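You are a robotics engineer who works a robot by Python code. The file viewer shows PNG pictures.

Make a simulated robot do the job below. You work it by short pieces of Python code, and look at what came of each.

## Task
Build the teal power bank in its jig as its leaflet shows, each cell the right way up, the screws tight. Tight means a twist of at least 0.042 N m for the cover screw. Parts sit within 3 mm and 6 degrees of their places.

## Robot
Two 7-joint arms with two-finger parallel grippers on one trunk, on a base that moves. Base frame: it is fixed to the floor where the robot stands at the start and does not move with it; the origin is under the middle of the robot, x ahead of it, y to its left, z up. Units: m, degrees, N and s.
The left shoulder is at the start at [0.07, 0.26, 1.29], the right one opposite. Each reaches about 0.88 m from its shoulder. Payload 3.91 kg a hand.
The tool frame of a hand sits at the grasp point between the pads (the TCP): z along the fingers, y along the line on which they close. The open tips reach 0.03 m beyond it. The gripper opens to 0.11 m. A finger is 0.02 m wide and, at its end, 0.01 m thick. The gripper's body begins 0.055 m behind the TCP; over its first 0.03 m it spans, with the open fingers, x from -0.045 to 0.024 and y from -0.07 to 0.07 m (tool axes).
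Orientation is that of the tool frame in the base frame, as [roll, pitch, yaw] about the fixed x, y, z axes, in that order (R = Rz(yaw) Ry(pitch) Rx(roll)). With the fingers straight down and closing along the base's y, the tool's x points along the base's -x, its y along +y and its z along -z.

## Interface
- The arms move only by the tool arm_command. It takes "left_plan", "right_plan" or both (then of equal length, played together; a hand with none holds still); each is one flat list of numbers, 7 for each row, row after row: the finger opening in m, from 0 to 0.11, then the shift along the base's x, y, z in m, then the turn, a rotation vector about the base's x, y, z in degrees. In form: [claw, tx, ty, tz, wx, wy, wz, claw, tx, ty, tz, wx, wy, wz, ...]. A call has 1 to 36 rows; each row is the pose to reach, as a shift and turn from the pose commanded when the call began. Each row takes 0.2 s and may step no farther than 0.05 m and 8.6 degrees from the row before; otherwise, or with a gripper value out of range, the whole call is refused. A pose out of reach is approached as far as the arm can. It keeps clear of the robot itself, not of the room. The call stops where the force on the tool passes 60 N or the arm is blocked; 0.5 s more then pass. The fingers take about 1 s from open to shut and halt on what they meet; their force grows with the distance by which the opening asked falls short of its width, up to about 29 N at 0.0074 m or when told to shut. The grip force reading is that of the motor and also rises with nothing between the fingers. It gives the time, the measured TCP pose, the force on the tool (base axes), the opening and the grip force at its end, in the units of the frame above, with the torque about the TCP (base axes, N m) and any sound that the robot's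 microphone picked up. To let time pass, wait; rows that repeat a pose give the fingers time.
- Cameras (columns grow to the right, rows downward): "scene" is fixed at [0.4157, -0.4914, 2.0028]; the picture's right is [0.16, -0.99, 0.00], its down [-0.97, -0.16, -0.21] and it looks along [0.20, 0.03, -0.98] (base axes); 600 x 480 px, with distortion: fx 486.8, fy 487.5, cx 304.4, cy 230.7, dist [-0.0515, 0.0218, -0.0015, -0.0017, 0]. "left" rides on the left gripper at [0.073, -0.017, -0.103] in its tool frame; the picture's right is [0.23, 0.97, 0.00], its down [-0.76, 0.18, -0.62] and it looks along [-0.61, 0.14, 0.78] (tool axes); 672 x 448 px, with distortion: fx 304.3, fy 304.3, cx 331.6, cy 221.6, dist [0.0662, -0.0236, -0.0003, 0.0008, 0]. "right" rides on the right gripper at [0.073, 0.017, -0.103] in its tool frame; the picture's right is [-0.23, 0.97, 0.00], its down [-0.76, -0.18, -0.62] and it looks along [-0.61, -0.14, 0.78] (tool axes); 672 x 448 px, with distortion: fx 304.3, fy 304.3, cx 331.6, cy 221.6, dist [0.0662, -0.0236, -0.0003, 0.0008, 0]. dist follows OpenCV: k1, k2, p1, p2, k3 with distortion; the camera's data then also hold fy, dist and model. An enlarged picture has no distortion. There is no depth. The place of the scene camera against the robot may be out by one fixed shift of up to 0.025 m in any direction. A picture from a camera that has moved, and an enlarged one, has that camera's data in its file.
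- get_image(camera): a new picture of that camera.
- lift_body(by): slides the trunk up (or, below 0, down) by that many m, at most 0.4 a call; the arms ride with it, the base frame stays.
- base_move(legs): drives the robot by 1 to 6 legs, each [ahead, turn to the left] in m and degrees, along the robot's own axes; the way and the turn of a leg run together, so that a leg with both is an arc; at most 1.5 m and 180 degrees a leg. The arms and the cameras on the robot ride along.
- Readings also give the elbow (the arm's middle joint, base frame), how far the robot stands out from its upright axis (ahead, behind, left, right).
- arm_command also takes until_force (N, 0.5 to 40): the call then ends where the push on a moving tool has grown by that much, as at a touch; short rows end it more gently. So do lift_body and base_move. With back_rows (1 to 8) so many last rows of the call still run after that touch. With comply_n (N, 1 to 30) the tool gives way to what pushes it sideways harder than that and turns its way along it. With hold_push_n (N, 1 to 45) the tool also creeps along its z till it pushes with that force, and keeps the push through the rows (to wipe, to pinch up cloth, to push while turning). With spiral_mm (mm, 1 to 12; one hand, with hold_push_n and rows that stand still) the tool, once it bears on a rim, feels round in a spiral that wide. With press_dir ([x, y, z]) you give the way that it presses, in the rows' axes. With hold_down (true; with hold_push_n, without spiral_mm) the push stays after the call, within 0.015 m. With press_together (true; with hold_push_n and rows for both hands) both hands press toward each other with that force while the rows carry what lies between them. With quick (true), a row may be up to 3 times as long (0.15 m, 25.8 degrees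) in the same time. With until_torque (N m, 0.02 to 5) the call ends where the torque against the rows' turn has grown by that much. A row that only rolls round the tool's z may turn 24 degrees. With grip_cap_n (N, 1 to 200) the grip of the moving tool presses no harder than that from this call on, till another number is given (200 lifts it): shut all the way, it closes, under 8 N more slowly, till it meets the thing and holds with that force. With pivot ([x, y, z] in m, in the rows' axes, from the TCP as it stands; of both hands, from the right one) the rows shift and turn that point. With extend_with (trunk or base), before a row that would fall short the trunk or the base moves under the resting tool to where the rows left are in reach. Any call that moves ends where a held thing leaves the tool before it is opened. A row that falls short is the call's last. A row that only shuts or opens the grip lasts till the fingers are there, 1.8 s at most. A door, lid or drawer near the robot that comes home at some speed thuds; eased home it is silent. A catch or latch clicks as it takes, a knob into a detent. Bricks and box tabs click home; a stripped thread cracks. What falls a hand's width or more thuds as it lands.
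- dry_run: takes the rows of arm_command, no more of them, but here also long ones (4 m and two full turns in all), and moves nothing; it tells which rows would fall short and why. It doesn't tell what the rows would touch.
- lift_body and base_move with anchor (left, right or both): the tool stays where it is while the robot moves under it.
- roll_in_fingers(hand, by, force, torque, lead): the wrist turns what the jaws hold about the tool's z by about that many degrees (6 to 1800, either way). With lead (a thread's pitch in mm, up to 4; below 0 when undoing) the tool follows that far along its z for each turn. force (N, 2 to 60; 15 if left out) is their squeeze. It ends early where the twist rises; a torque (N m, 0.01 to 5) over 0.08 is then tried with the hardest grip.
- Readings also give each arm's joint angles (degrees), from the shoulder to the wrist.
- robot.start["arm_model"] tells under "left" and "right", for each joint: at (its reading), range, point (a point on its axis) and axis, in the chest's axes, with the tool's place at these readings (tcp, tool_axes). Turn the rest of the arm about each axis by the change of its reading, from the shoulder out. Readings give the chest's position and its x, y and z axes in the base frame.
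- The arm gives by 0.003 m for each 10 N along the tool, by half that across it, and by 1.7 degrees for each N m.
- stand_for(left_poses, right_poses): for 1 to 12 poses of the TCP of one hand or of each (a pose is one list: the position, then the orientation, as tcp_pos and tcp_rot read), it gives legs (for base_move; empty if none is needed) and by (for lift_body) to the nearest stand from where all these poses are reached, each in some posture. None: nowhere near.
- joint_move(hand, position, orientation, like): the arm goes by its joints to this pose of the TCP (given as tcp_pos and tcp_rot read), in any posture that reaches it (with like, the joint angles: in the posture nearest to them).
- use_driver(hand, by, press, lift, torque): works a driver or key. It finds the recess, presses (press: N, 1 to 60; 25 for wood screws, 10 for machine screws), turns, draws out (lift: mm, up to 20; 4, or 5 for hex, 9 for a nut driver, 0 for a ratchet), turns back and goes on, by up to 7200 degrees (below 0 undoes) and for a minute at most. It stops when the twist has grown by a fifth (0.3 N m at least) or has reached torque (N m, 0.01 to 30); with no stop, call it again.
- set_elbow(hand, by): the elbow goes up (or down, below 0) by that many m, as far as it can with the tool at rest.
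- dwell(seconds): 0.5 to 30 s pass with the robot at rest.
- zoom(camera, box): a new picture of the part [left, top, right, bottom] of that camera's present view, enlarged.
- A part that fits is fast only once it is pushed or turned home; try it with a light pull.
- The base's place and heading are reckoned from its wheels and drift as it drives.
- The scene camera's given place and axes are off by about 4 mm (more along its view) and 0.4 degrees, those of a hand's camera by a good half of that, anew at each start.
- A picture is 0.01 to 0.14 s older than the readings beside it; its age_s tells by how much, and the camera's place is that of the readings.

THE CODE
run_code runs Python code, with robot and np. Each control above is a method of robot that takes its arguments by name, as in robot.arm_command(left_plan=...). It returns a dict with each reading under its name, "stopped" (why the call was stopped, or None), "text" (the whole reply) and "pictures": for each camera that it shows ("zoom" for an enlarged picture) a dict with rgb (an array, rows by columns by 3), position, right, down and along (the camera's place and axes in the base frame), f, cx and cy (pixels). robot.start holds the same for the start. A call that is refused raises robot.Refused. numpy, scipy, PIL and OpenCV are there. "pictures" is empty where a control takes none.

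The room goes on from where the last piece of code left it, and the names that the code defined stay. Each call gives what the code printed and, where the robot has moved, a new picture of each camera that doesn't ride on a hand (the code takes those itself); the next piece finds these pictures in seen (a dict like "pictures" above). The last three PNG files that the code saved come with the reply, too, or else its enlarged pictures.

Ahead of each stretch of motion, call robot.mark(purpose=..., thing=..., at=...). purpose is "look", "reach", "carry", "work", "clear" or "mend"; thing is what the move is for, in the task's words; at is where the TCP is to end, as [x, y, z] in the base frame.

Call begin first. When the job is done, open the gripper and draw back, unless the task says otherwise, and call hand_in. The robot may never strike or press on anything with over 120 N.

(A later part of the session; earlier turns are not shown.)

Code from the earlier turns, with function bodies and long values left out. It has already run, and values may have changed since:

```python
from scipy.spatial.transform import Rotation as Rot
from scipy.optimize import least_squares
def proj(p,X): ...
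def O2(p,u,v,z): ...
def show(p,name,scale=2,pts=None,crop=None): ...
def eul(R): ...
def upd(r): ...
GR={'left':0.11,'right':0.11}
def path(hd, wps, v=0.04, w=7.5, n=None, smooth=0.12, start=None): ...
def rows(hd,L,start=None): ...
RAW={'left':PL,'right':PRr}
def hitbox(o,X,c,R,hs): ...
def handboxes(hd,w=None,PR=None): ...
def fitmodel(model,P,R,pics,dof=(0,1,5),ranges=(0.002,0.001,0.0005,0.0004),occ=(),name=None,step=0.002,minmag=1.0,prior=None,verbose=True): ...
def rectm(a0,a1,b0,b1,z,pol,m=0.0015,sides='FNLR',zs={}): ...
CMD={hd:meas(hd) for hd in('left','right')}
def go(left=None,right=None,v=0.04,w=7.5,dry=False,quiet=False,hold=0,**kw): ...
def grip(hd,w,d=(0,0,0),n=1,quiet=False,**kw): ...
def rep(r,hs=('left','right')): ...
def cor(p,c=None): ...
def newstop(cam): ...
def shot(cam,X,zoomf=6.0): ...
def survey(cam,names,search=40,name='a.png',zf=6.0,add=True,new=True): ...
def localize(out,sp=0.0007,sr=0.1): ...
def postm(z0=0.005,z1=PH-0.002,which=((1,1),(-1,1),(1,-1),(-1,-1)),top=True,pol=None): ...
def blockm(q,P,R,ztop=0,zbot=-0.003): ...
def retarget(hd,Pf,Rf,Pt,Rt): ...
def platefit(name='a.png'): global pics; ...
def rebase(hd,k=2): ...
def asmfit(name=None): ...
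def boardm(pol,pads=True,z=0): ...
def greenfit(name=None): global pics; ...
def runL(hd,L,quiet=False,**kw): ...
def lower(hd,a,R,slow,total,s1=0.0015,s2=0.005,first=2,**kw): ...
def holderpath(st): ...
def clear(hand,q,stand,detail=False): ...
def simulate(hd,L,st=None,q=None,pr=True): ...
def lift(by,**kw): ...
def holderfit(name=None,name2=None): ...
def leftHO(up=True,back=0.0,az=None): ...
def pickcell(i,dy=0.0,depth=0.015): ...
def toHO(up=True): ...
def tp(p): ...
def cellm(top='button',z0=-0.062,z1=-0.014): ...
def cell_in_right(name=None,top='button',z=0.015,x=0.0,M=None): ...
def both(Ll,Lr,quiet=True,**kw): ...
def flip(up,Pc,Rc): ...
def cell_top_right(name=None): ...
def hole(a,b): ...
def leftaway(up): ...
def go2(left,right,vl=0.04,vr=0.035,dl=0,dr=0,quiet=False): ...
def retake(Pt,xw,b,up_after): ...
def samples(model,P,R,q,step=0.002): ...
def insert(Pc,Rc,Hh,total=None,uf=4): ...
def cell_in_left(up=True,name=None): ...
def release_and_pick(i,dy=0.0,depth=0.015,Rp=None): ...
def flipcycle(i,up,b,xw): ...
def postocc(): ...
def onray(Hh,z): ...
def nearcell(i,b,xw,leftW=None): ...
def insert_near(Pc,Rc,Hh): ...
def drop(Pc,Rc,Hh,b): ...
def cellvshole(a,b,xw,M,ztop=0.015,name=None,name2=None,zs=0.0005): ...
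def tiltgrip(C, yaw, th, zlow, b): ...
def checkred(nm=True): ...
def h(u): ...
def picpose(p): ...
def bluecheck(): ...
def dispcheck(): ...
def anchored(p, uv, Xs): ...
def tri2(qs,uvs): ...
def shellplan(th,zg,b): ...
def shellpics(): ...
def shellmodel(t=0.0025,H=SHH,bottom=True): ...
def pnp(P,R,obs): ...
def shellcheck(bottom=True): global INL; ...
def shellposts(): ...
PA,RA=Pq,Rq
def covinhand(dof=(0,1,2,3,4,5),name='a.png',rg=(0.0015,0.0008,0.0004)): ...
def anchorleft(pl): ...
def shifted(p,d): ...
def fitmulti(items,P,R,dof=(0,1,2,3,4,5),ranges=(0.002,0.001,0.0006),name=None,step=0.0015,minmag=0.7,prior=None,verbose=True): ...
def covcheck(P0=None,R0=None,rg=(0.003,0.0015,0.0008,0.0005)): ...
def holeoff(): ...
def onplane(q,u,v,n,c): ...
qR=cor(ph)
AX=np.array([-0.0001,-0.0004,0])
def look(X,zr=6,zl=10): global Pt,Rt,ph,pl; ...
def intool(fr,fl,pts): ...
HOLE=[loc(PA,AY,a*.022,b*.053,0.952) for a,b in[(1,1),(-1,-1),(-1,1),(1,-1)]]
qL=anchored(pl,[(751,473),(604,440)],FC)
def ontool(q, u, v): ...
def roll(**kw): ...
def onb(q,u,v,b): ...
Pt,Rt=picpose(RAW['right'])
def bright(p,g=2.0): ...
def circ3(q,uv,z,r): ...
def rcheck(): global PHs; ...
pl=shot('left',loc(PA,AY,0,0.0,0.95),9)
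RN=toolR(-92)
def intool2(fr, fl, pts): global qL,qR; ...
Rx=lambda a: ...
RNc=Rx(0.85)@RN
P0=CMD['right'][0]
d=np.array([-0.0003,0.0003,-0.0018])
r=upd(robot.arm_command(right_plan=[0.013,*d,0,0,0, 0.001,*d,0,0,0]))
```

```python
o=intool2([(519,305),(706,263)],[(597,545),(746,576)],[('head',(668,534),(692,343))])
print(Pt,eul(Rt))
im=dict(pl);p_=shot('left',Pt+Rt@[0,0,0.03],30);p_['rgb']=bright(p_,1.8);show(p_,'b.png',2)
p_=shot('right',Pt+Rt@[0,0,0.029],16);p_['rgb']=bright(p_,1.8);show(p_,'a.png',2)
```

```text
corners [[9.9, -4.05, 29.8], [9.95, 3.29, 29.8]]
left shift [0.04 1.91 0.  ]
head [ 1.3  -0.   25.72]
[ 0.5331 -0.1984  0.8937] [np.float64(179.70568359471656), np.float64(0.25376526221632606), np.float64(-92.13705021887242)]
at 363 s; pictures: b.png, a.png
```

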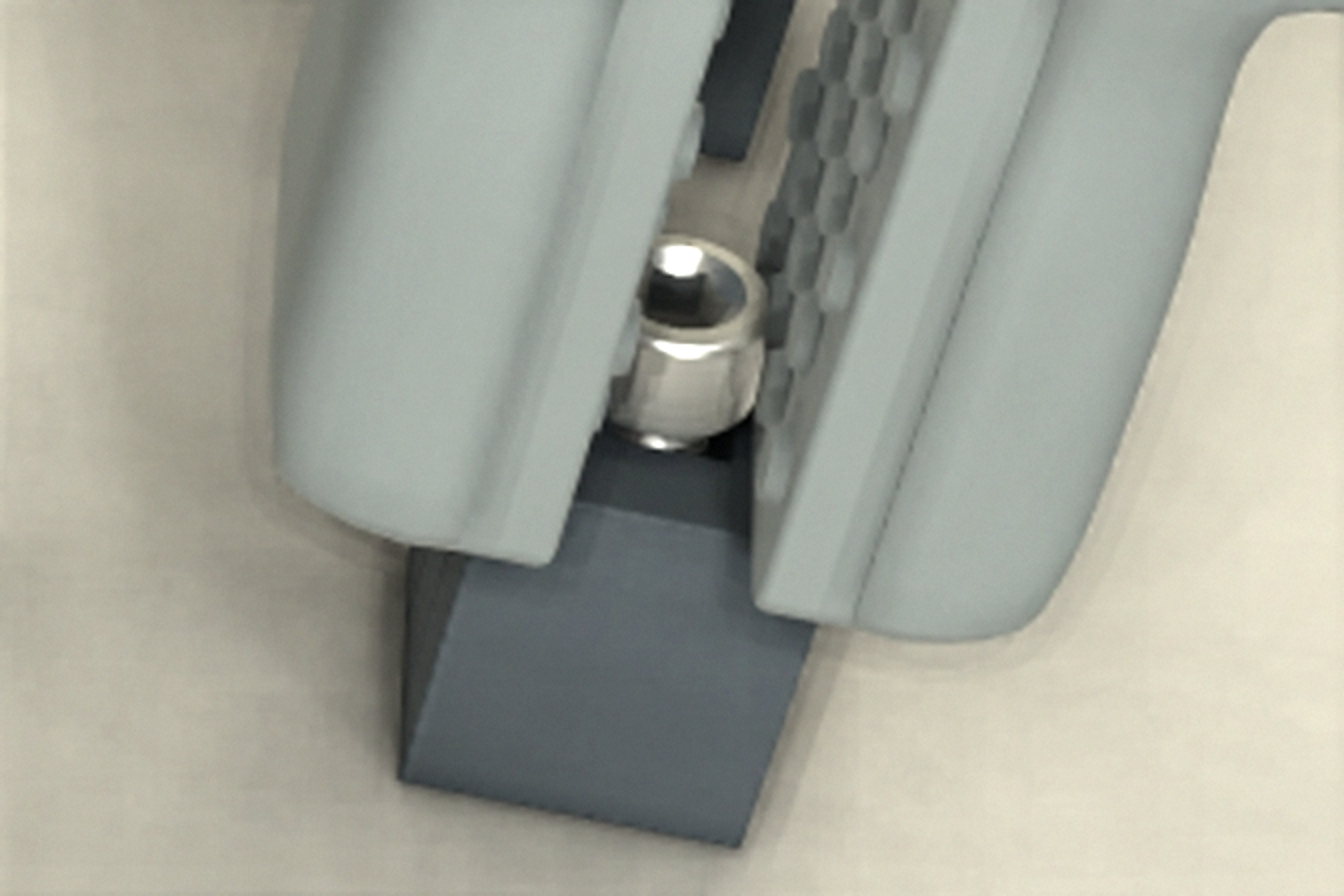

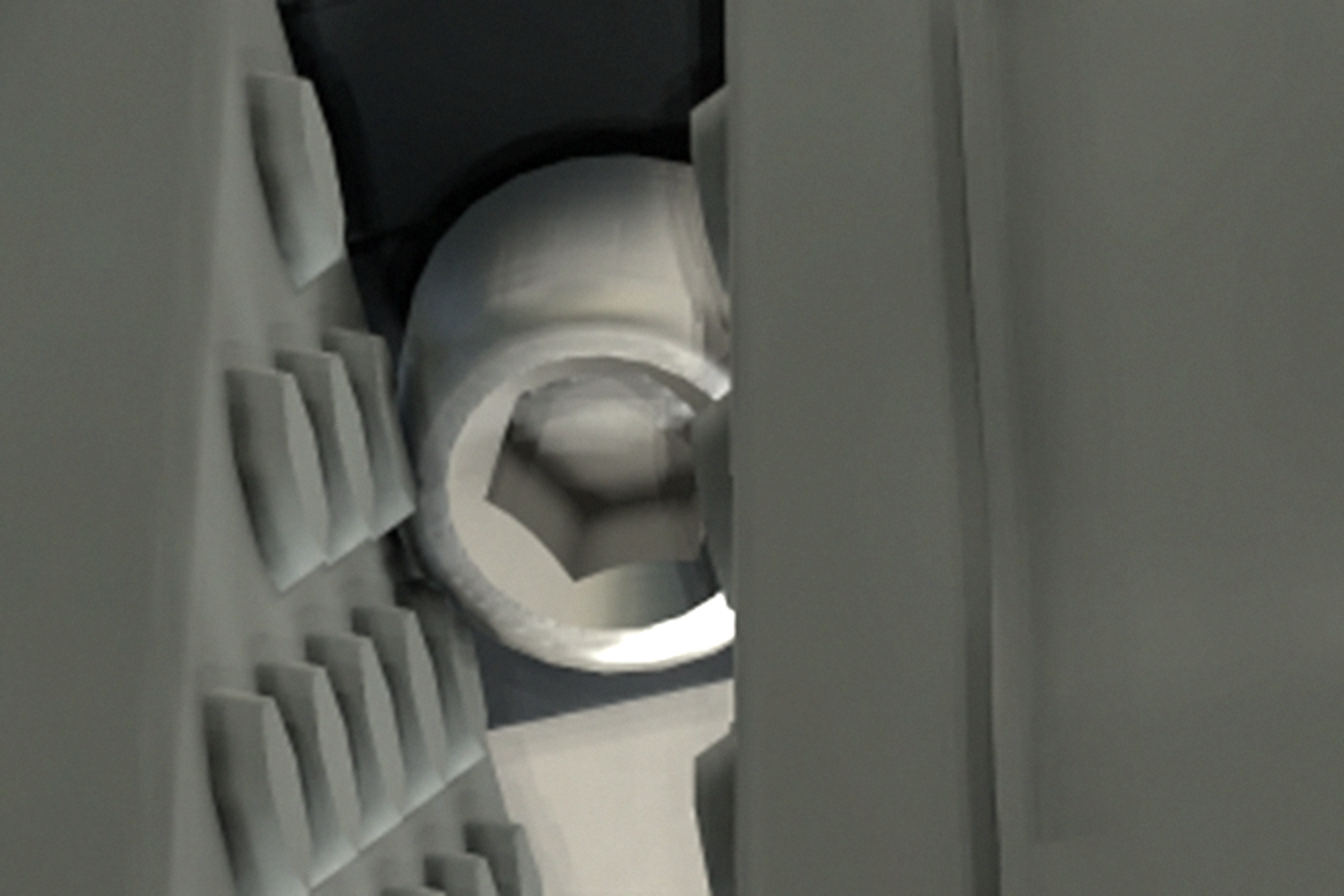

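```python
robot.mark(purpose='mend',thing='cover screw',at=[0.533,-0.1993,0.8935])
d=np.array([0.0,-0.0012,0.0002])
r=upd(robot.arm_command(right_plan=[0.011,0,0,0,0,0,0, 0.011,*d,0,0,0]));GR['right']=0.011;CMD['right']=(CMD['right'][0]+d,CMD['right'][1]);rep(r,('right',))
look(0,zr=6,zl=12)
```

```text
t 363.7 stopped: None
  right [0.5325, -0.198, 0.893] [179.8, 0.2, -92.0] F [2.0, 2.5, 0.3] M [0.04, -0.1, 0.05] w 0.0126 g 5.7
     q [81.9, -0.3, -117.0, 106.6, -65.9, -15.2, 98.5] {'shelf': 0.158, 'back': 0.304, 'wall': 0.366, 'bench': 0.098}
at 364 s; pictures: scene, a.png, b.png
```

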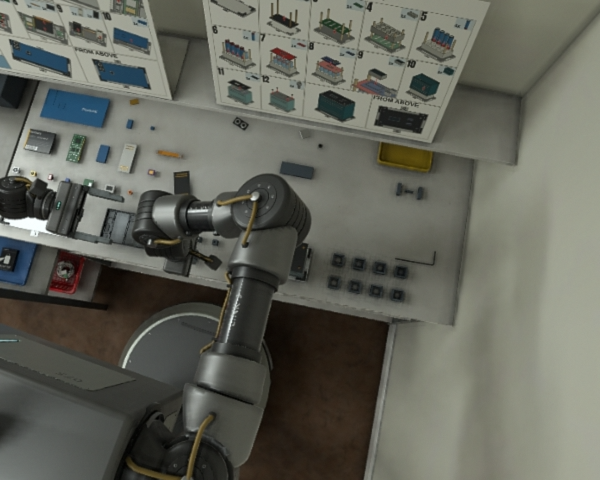

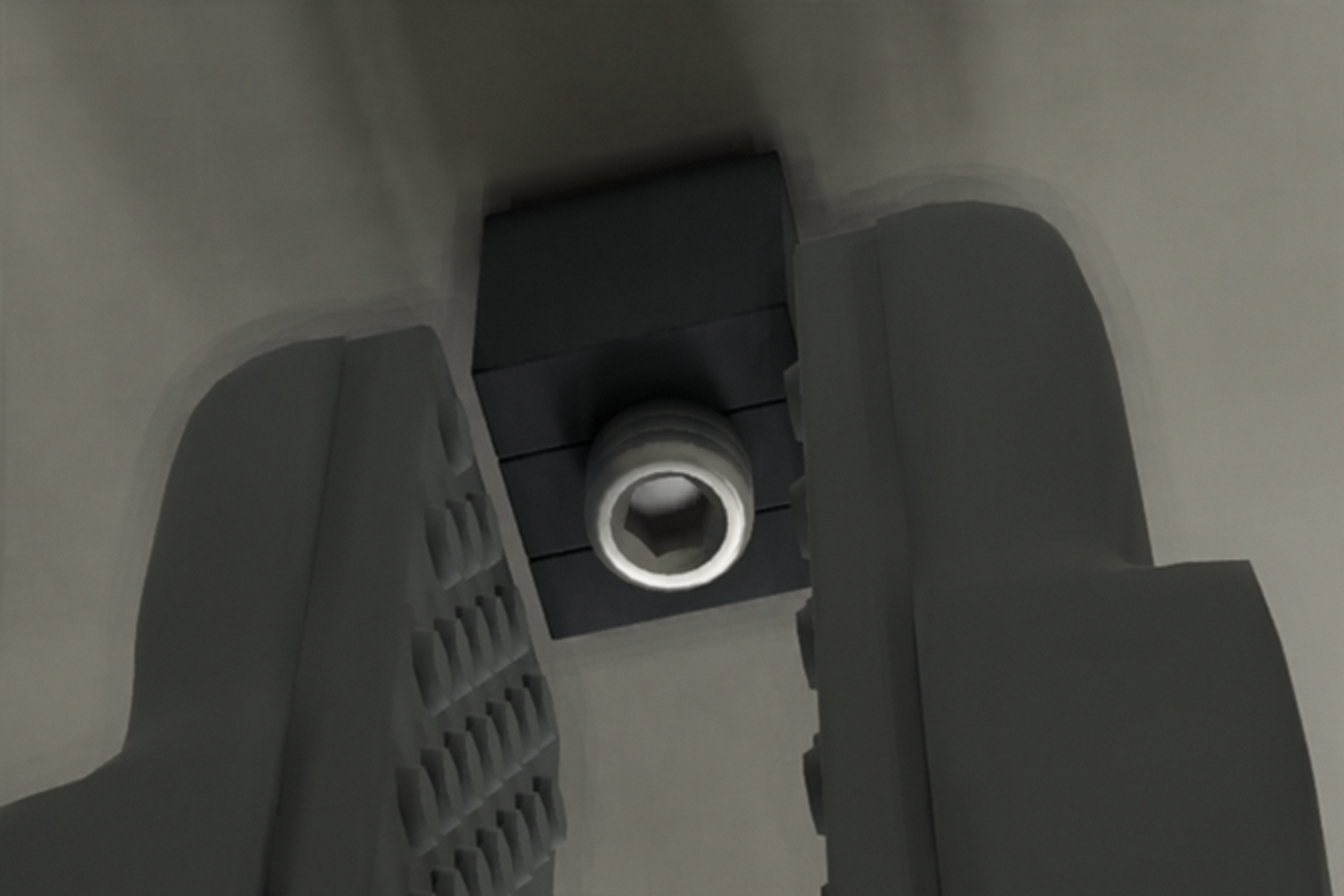

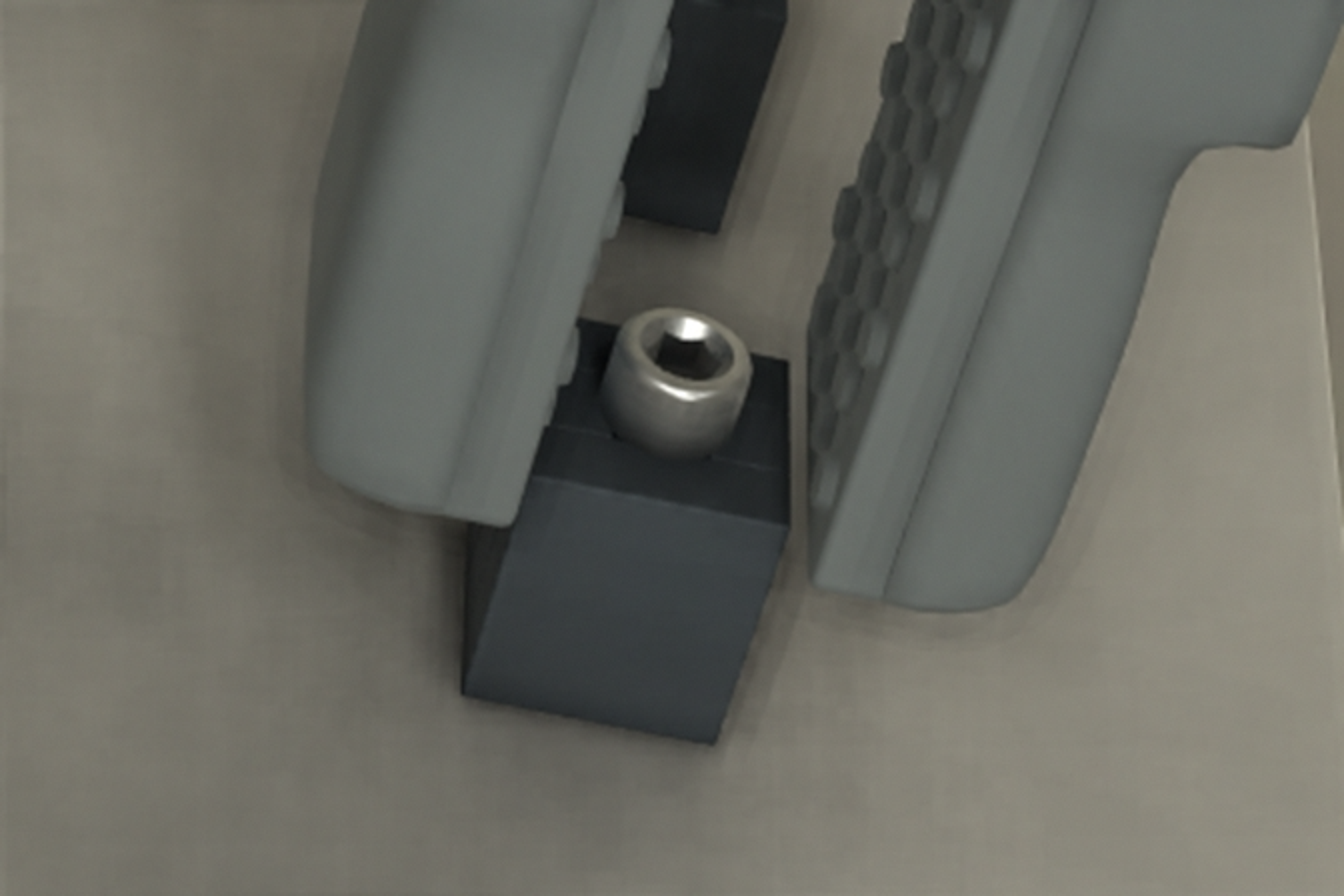

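```python
print('ages',RAW['right'].get('age_s'),RAW['left'].get('age_s'),list(RAW['right'].keys()))
o=intool2([(434,325),(795,245)],[(511,526),(812,585)],[('head',(671,523),(687,349)),('blockcorner2',(552,639),(531,476))])
print(Pt,eul(Rt),CMD['right'][0])
r=robot.get_image(camera='right');print(r['text'])
```

```text
ages 0.091 0.117 ['position', 'right', 'down', 'along', 'f', 'cx', 'cy', 'fy', 'dist', 'model', 'age_s', 'rgb', 'tcp', 'cam', 'stop']
corners [[9.85, -7.43, 29.8], [9.89, 6.73, 29.8]]
left shift [-0.47  2.35  0.  ]
head [ 1.32  0.27 26.44]
blockcorner2 [-5.1  -6.18 30.56]
[ 0.5324 -0.1972  0.8941] [np.float64(179.89824349949754), np.float64(0.41708633201013007), np.float64(-92.09120950480387)] [ 0.5303 -0.1994  0.8936]
taken
at 364 s; pictures: none, as the robot has not moved
```

```python
import time
d=np.array([0.0,0.0,0.0017])
r=upd(robot.arm_command(right_plan=[0.0165,*d,0,0,0]));GR['right']=0.0165;CMD['right']=(CMD['right'][0]+d,CMD['right'][1]);rep(r,('right',))
time.sleep(0.5)
look(0,zr=6,zl=12);print(Pt,eul(Rt))
```

```text
t 364.5 stopped: None
  right [0.533, -0.1988, 0.8955] [179.8, 0.2, -92.0] F [-0.5, 0.0, -0.8] M [0.0, 0.01, 0.0] w 0.0162 g 0.1
     q [82.0, -0.1, -116.9, 107.1, -66.0, -15.2, 98.7] {'shelf': 0.158, 'back': 0.304, 'wall': 0.364, 'bench': 0.099}
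[ 0.531  -0.1994  0.8962] [np.float64(179.83012875111507), np.float64(0.286054922107497), np.float64(-91.9751841917805)]
at 365 s; pictures: scene, a.png, b.png
```

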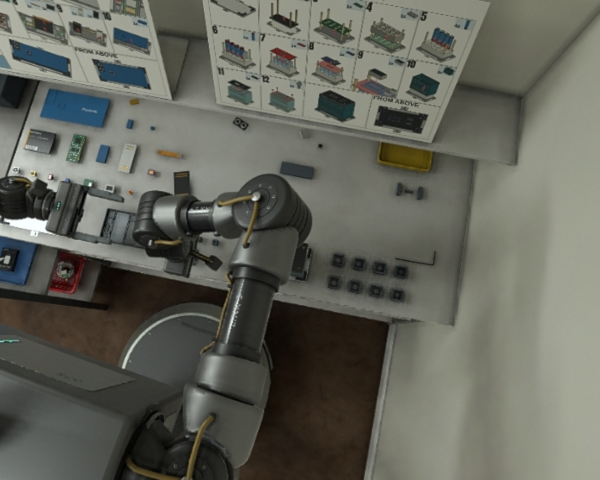

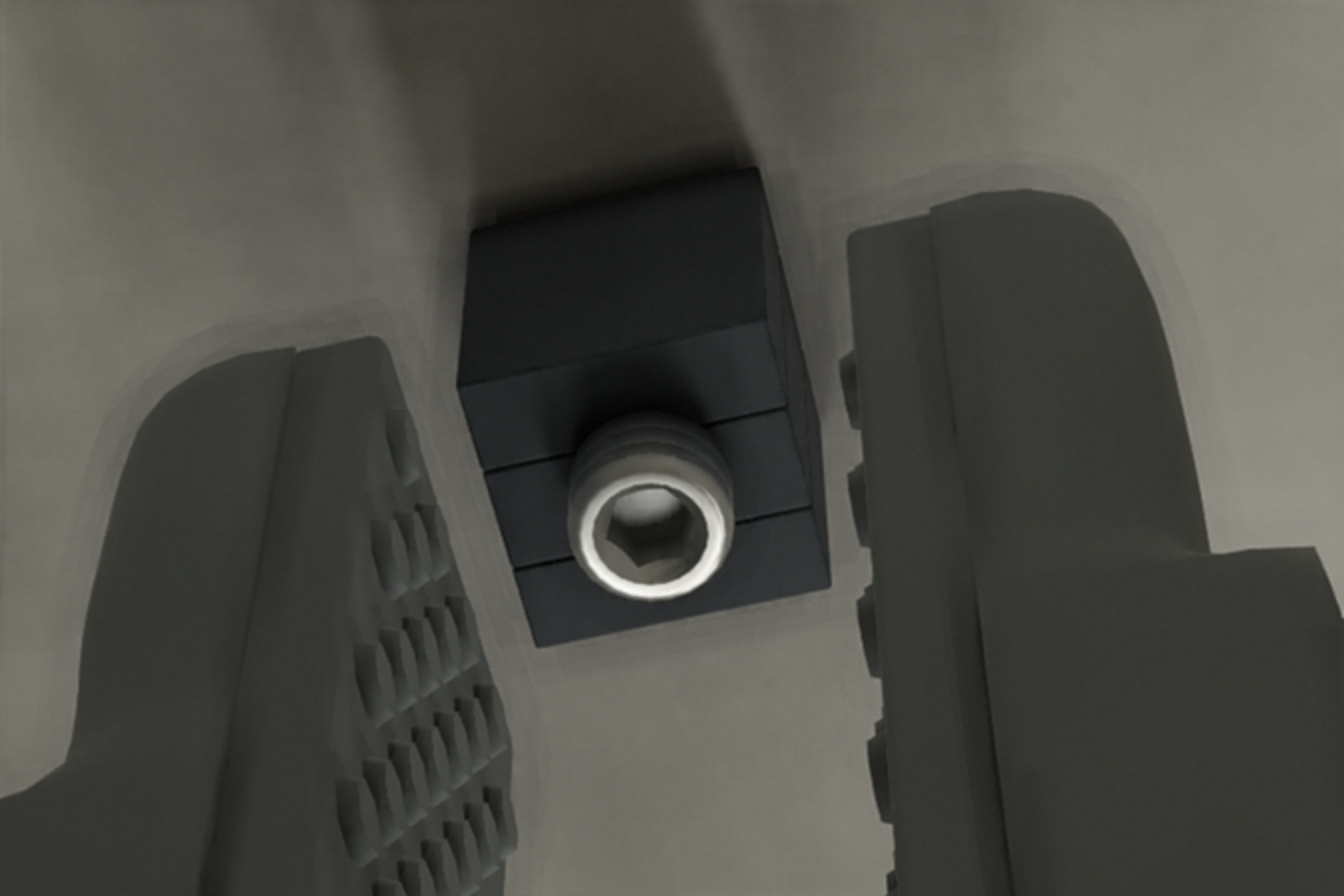

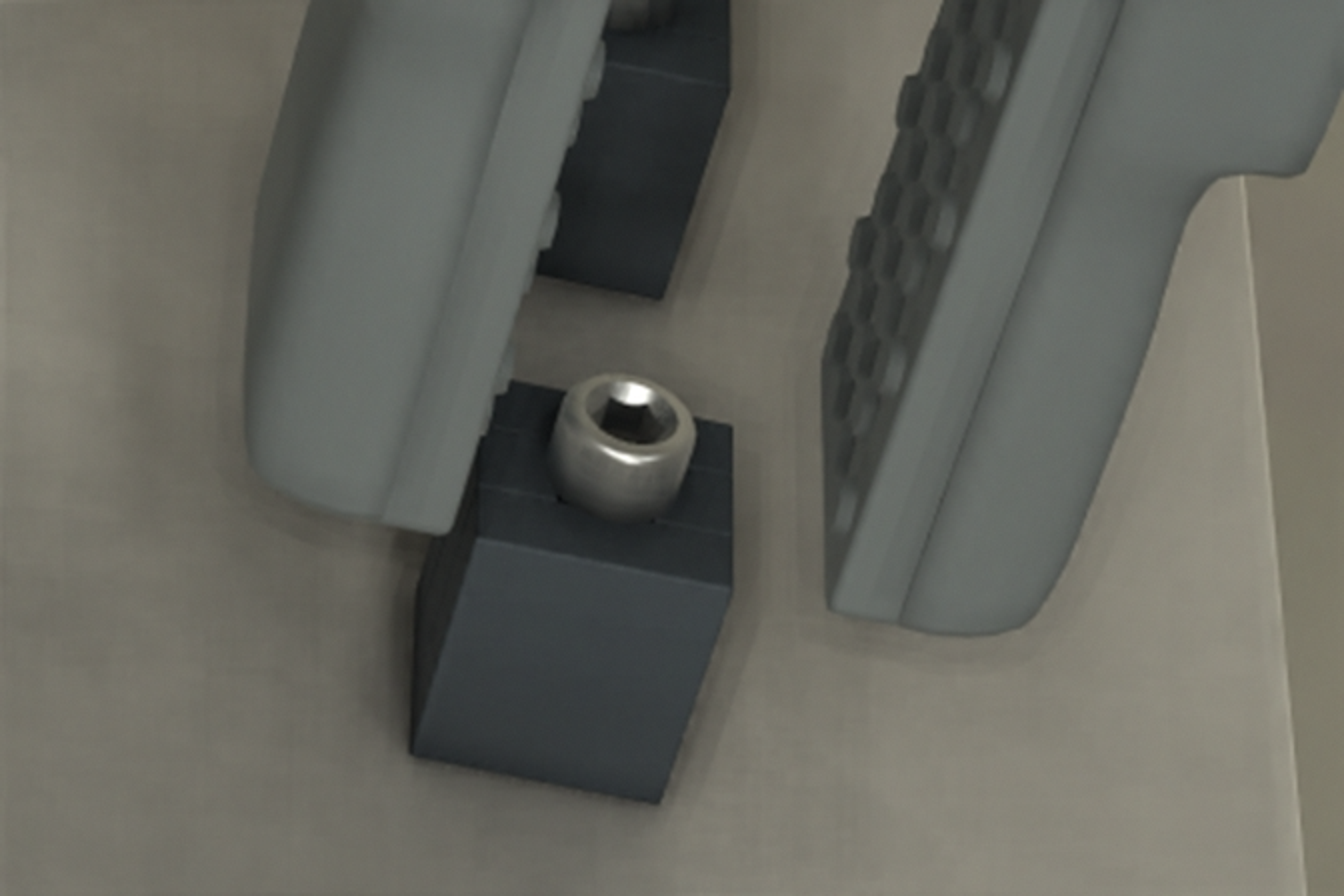

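```python
o=intool2([(382,337),(848,234)],[(449,534),(828,608)],[('head',(653,533),(630,414)),('blockcorner2',(537,647),(477,539)),('bc',(830,587),(731,589))])
```

```text
corners [[9.82, -9.52, 29.8], [9.87, 8.77, 29.8]]
left shift [-1.07  1.06  0.  ]
head [-0.06 -0.82 28.45]
blockcorner2 [-6.47 -7.26 32.53]
bc [-6.45  5.15 32.51]
at 365 s; pictures: none, as the robot has not moved
```

```python
robot.mark(purpose='reach',thing='cover screw',at=[0.5325,-0.199,0.8957])
r=grip('right',0.001)
time.sleep(0.5)
look(0,zr=6,zl=12);print(Pt,eul(Rt))
```

```text
t 365.1 stopped: None
  right [0.5334, -0.1987, 0.8955] [179.8, 0.2, -92.1] F [0.1, -0.6, 0.7] M [-0.02, 0.0, 0.02] w 0.0056 g 29.0
     q [82.0, -0.1, -116.9, 106.9, -66.1, -15.1, 98.7] {'shelf': 0.158, 'back': 0.304, 'wall': 0.364, 'bench': 0.099}
[ 0.5315 -0.1992  0.8963] [np.float64(179.80383553614962), np.float64(0.2535569366893069), np.float64(-91.97432029439132)]
at 365 s; pictures: scene, a.png, b.png
```

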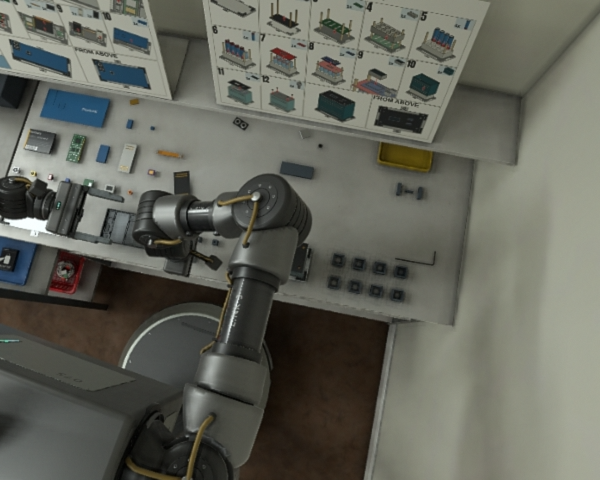

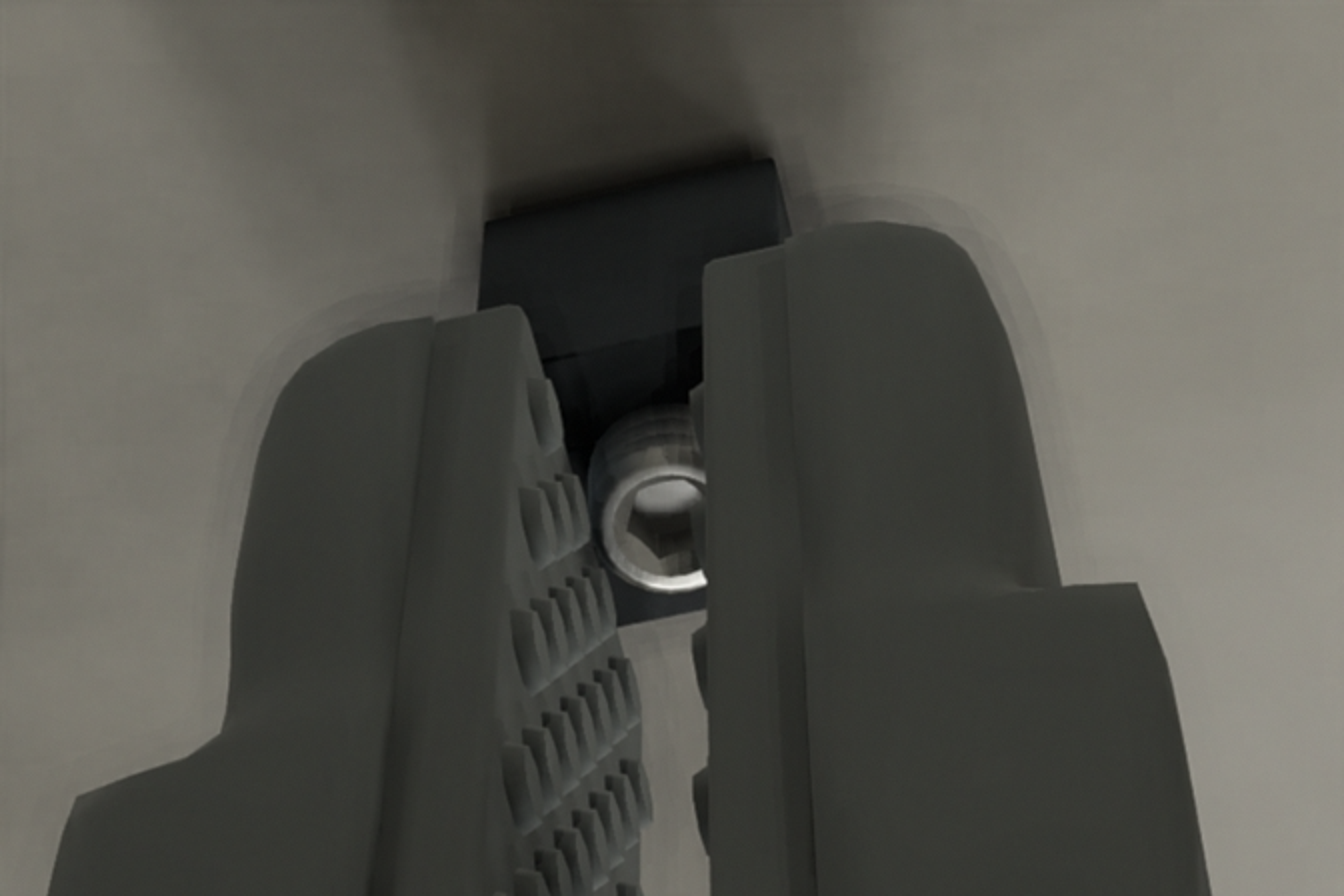

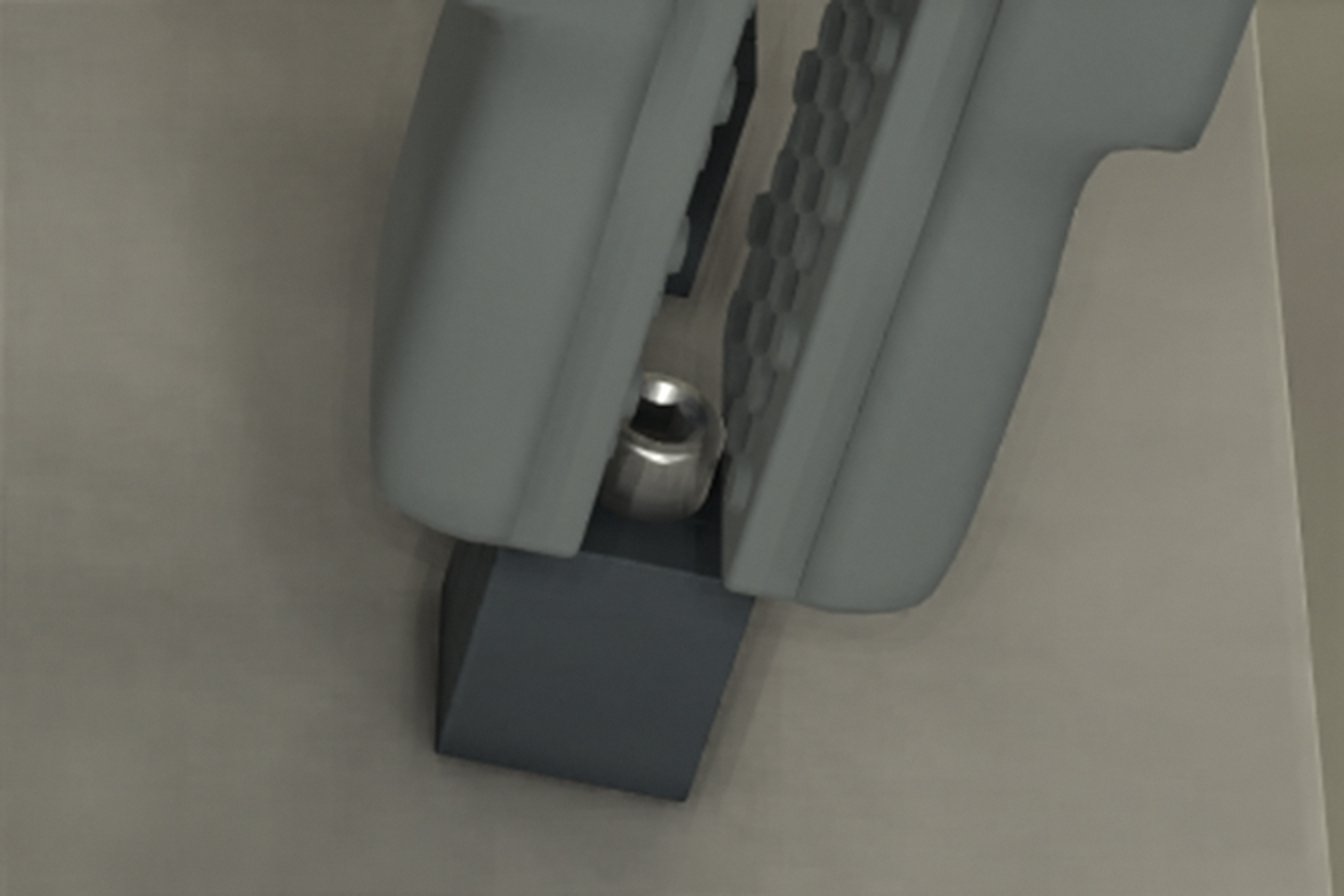

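```python
Ry=lambda a: Rot.from_euler('y',a,degrees=True).as_matrix()
RH=Ry(-0.25)@Rx(0.7)@RN
P0=CMD['right'][0];Hc=np.array([HOLE[1][0]-0.002,HOLE[1][1]+0.0003,0.9955])
robot.mark(purpose='carry',thing='cover screw',at=[float(HOLE[1][0]),float(HOLE[1][1]),0.988])
L=[(P0+[0,0,dz],RNc,0.001) for dz in (0.003,0.009,0.02)]
W=[(P0+[0,-0.004,0.05],RNc,0.001),((0.532,-0.27,1.003),RH,0.001),((0.534,-0.42,1.012),RH,0.001),(Hc+[0,0,0.008],RH,0.001),(Hc,RH,0.001)]
L+=path('right',W,0.04,start=L[-1][:2])
for p_,R_,g_ in L: print(p_.round(4))
print(robot.dry_run(right_plan=rows('right',L,CMD['right']))['text'])
runL('right',L)
time.sleep(0.5)
look(0,zr=6,zl=16);print(Pt,eul(Rt))
```

```text
[ 0.5303 -0.1994  0.8983]
[ 0.5303 -0.1994  0.9043]
[ 0.5303 -0.1994  0.9153]
[ 0.5303 -0.2007  0.9249]
[ 0.5305 -0.2125  0.9493]
[ 0.5312 -0.239   0.9761]
[ 0.5319 -0.2699  0.9973]
[ 0.5325 -0.3063  1.0052]
[ 0.533  -0.3449  1.0075]
[ 0.5335 -0.3835  1.0098]
[ 0.534  -0.4218  1.0092]
[ 0.5343 -0.4481  1.0024]
[ 0.5343 -0.4516  0.9955]
every row is in reach
right meas-cmd [ 4.6   1.05 -1.3  -0.9   0.16 -0.  ]
t 368.1 stopped: None
  right [0.5389, -0.4506, 0.9942] [-179.9, -0.2, -92.0] F [-1.0, 0.2, 0.6] M [0.0, 0.01, 0.0] w 0.0049 g 29.3
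     q [97.6, 41.5, -116.9, 125.2, -68.9, -7.8, 73.8] {'shelf': 0.181, 'back': 0.327, 'wall': 0.117, 'bench': 0.2}
[ 0.5375 -0.4518  0.9957] [np.float64(-179.97614793066032), np.float64(-0.08287553526425118), np.float64(-91.99975903784089)]
at 368 s; pictures: scene, a.png, b.png
```

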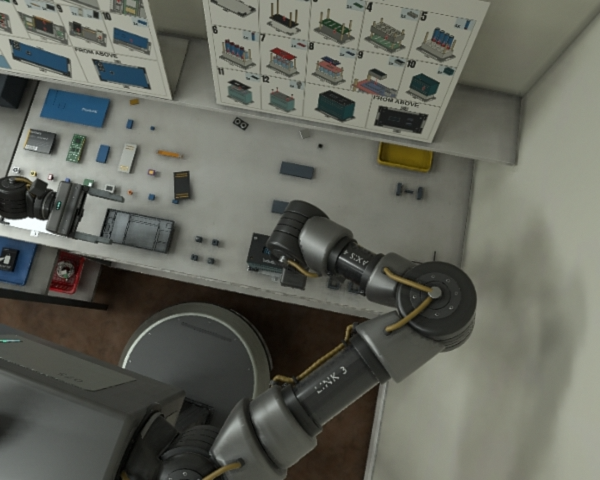

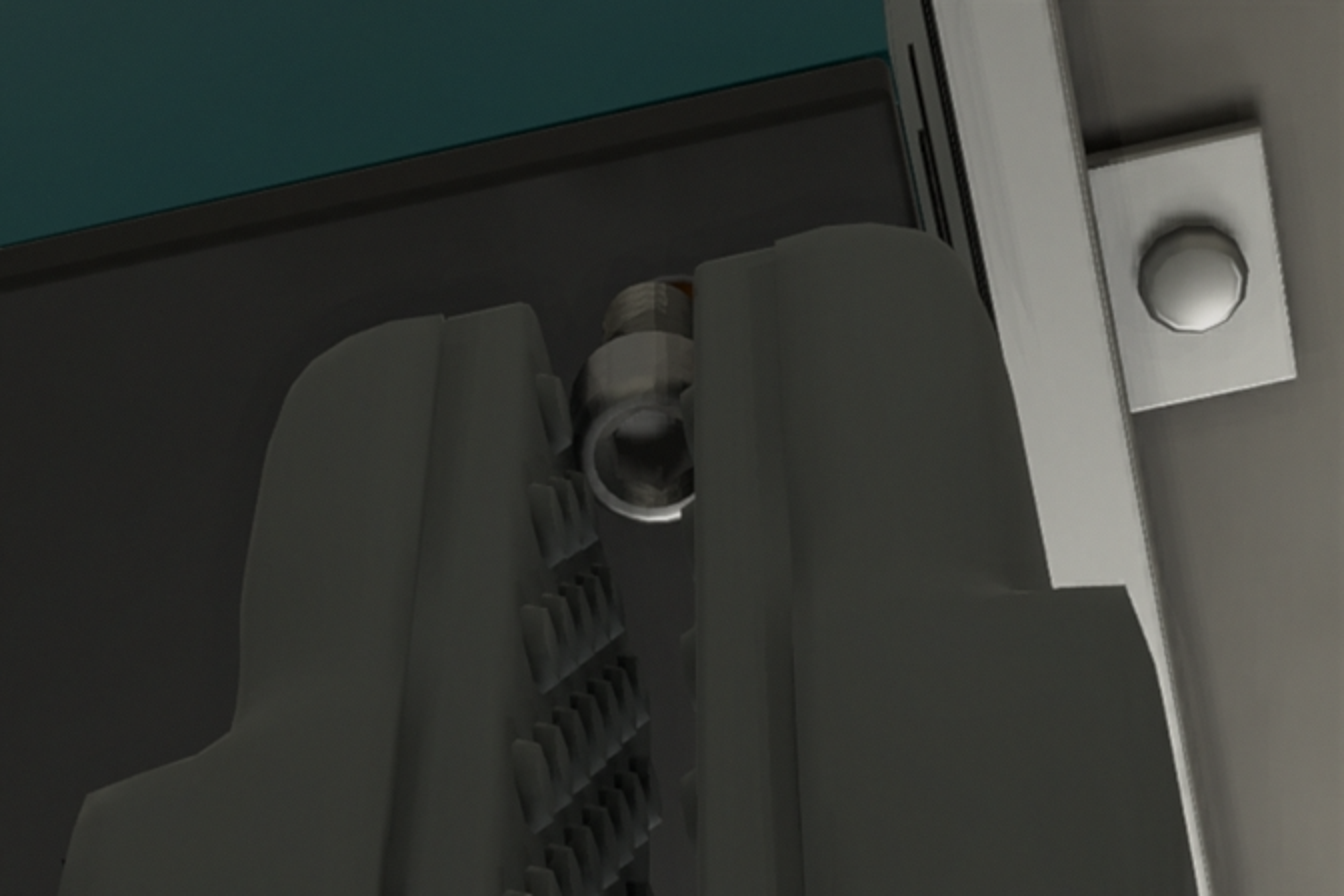

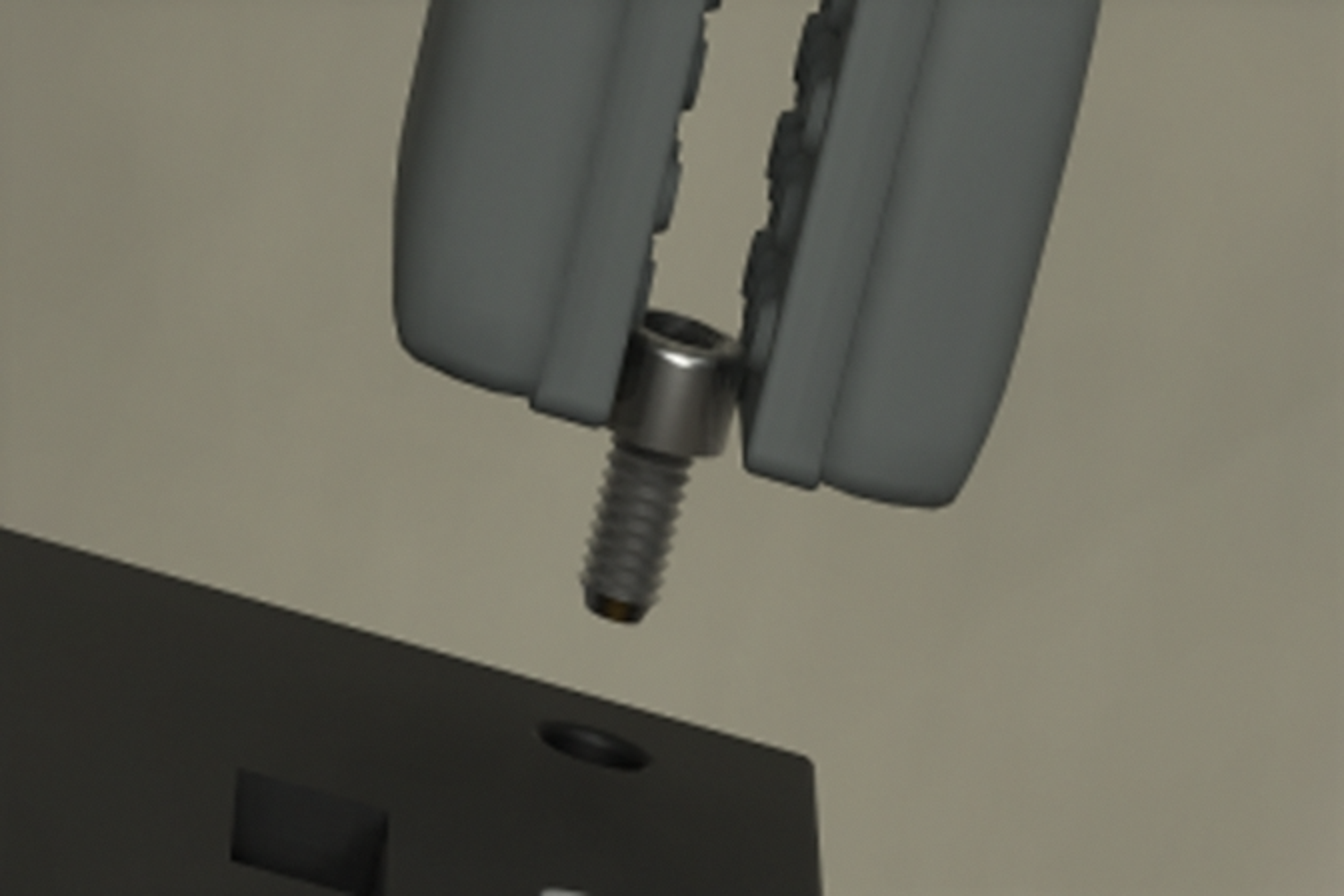

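```python
o=intool2([(526,302),(696,265)],[(606,428),(745,469)],[('head',(655,462),(684,330)),('tip',(652,318),(617,609))])
print('hole on plane', (Rt.T@(O2(qL,594,746,0.9517)-Pt)-AX)*1e3)
p1=shot('scene',np.array([0.555,-0.22,0.86]),12);show(p1,'c.png',2)
p_=shot('right',Pt+Rt@[0.003,0,0.034],14);p_['rgb']=bright(p_,2.5);show(p_,'a.png',2);pz=p_
```

```text
corners [[9.96, -3.76, 29.8], [9.96, 2.91, 29.8]]
left shift [0.05 6.   0.  ]
head [ 3.21  0.06 28.02]
tip [ 3.63  0.01 39.49]
hole on plane [-1.1925  0.131  43.9994]
at 368 s; pictures: c.png, a.png
```

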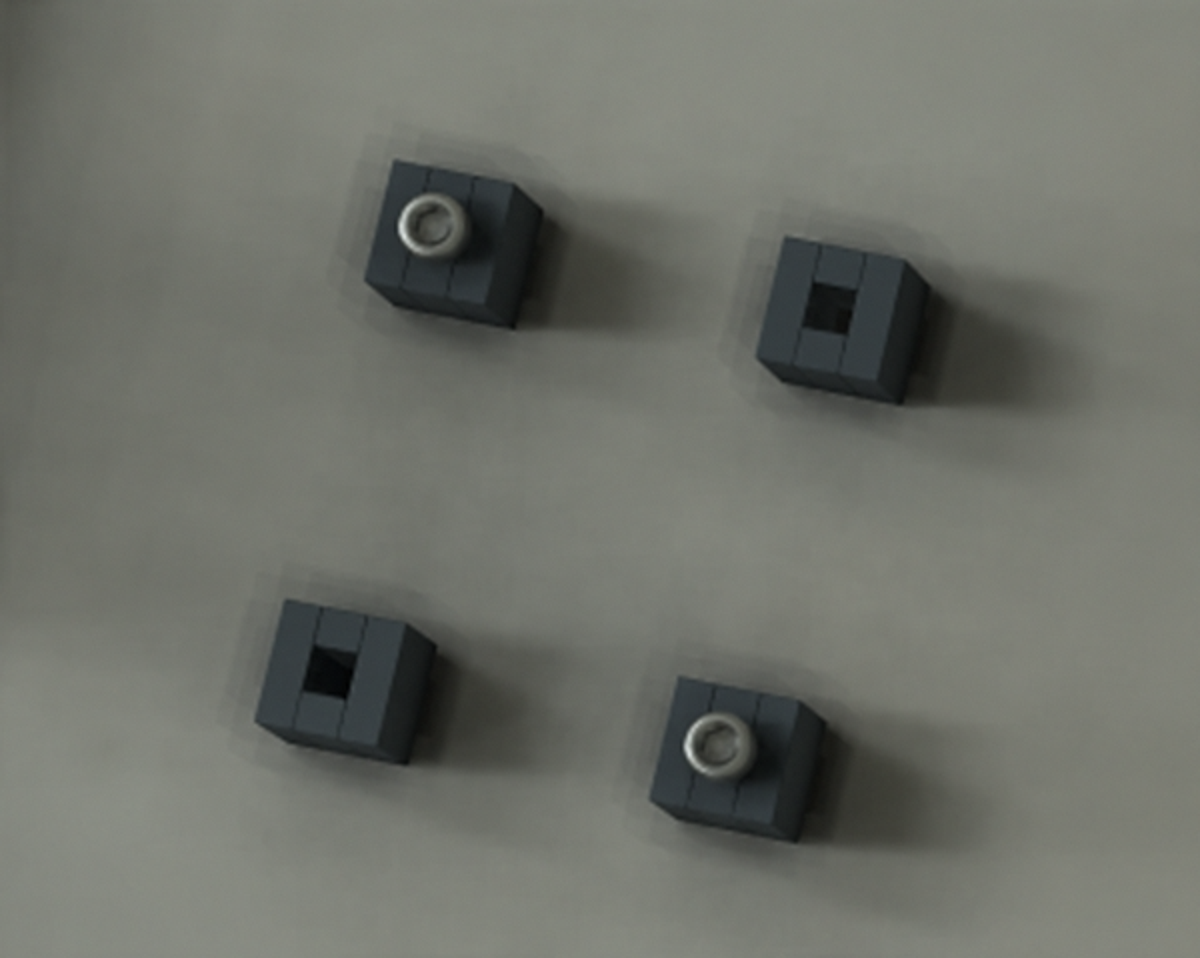

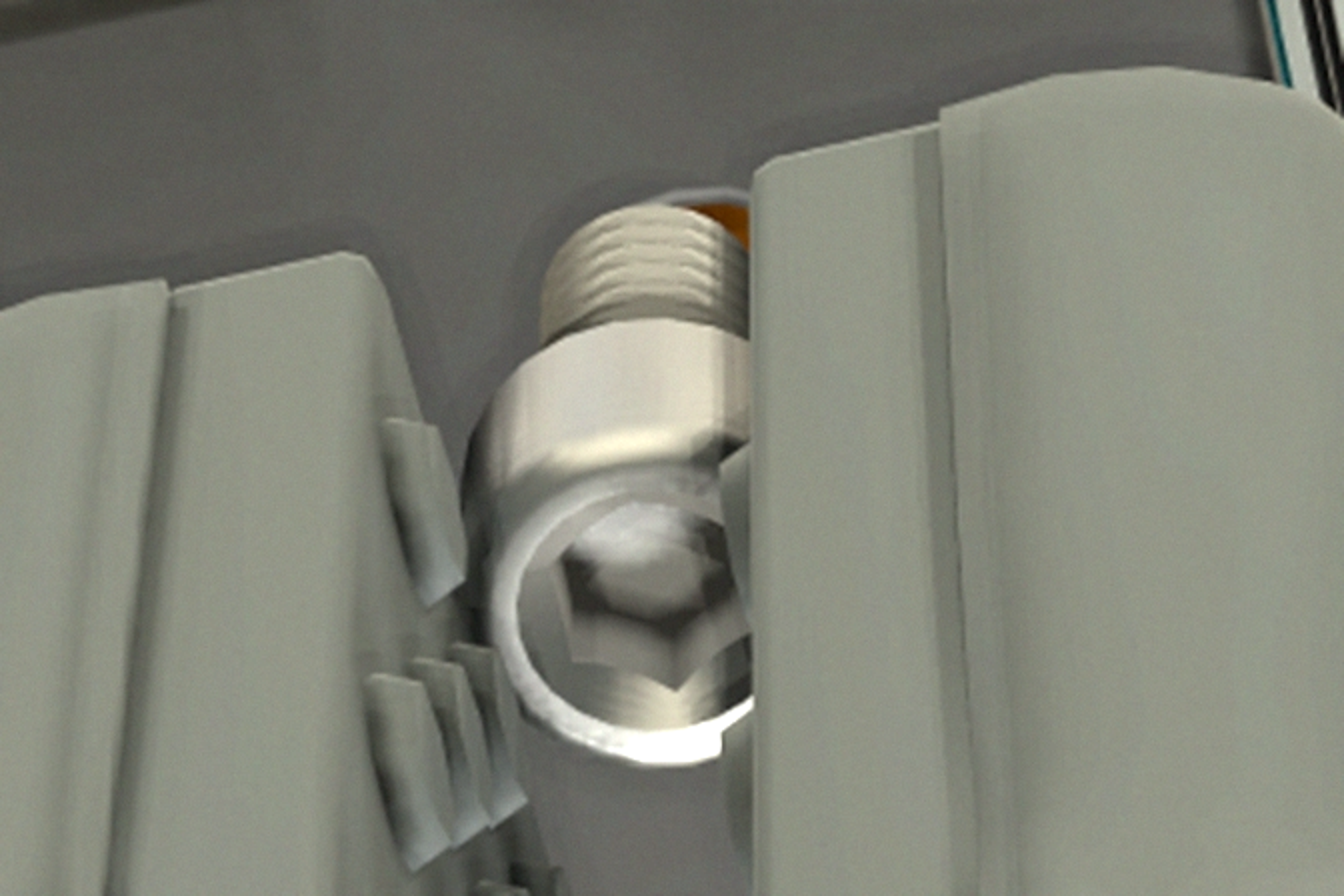

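```python
qz=cor(pz)
def holefit(qz,rim,qL,uvL,r=0.0027):
    def res(c):
        a=[np.linalg.norm((O2(qz,u,v,c[2])-c)[:2])-r for u,v in rim]
        U=proj(qL,c[None])[0];d=(U-np.array([h(uvL[0]),h(uvL[1])]))*np.linalg.norm(c-qL['position'])/qL['f']
        return np.r_[a,2*d]*1e3
    s=least_squares(res,Pt+Rt@[0,0,0.044],x_scale=1e-3);print('res',s.fun.round(2));return s.x
Hh=holefit(qz,[(655,198),(690,189),(720,187),(748,191)],qL,(594,746))
print(Hh,(Rt.T@(Hh-Pt)-AX)*1e3)
# cross-check by the cover's corner
Cn=tri2([qL,qR],[(811,760),(893,93)]);print('corner',Cn,(Rt.T@(Cn-Pt)-AX)*1e3,' hole from corner',(Rt.T@(Cn+RA@[0.0108,0.0088,0]-Pt)-AX)*1e3)
tipw=Pt+Rt@(o[1]+AX);print('tip',tipw,'move',(Hh-tipw)*1e3)
```

```text
res [-0.02 -0.01  0.01  0.02  0.01  0.  ]
[ 0.5376 -0.4521  0.9513] [ 0.3548  0.2433 44.3607]
corner [ 0.5264 -0.4601  0.9513] [ 8.766  11.1784 44.4427]  hole from corner [-0.0452  0.3876 44.4345]
tip [ 0.5378 -0.4554  0.9562] move [-0.1212  3.2741 -4.8749]
at 368 s; pictures: none, as the robot has not moved
```

```python
P0=CMD['right'][0]
go(right=[(P0+[-0.0003,0.0034,-0.0027],RH,0.001)],v=0.01)
time.sleep(0.5)
look(0,zr=6,zl=16);print(Pt,eul(Rt))
pz=shot('right',Pt+Rt@[0.003,0,0.034],14);im=dict(pz);im['rgb']=bright(pz,2.5);show(im,'c.png',2)
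```

```text
right meas-cmd [ 3.2   1.35 -0.5  -0.9   0.16 -0.  ]
t 368.7 stopped: None
  right [0.5372, -0.4469, 0.9923] [-179.9, -0.2, -92.0] F [-0.1, -0.4, 0.4] M [-0.01, -0.03, 0.01] w 0.0049 g 28.2
     q [97.1, 40.9, -116.9, 125.3, -68.8, -8.3, 74.5] {'shelf': 0.182, 'back': 0.328, 'wall': 0.119, 'bench': 0.196}
[ 0.5365 -0.4471  0.9928] [np.float64(-179.90761372788418), np.float64(-0.15406065111745604), np.float64(-91.92016877330373)]
at 369 s; pictures: scene, a.png, b.png, c.png
```

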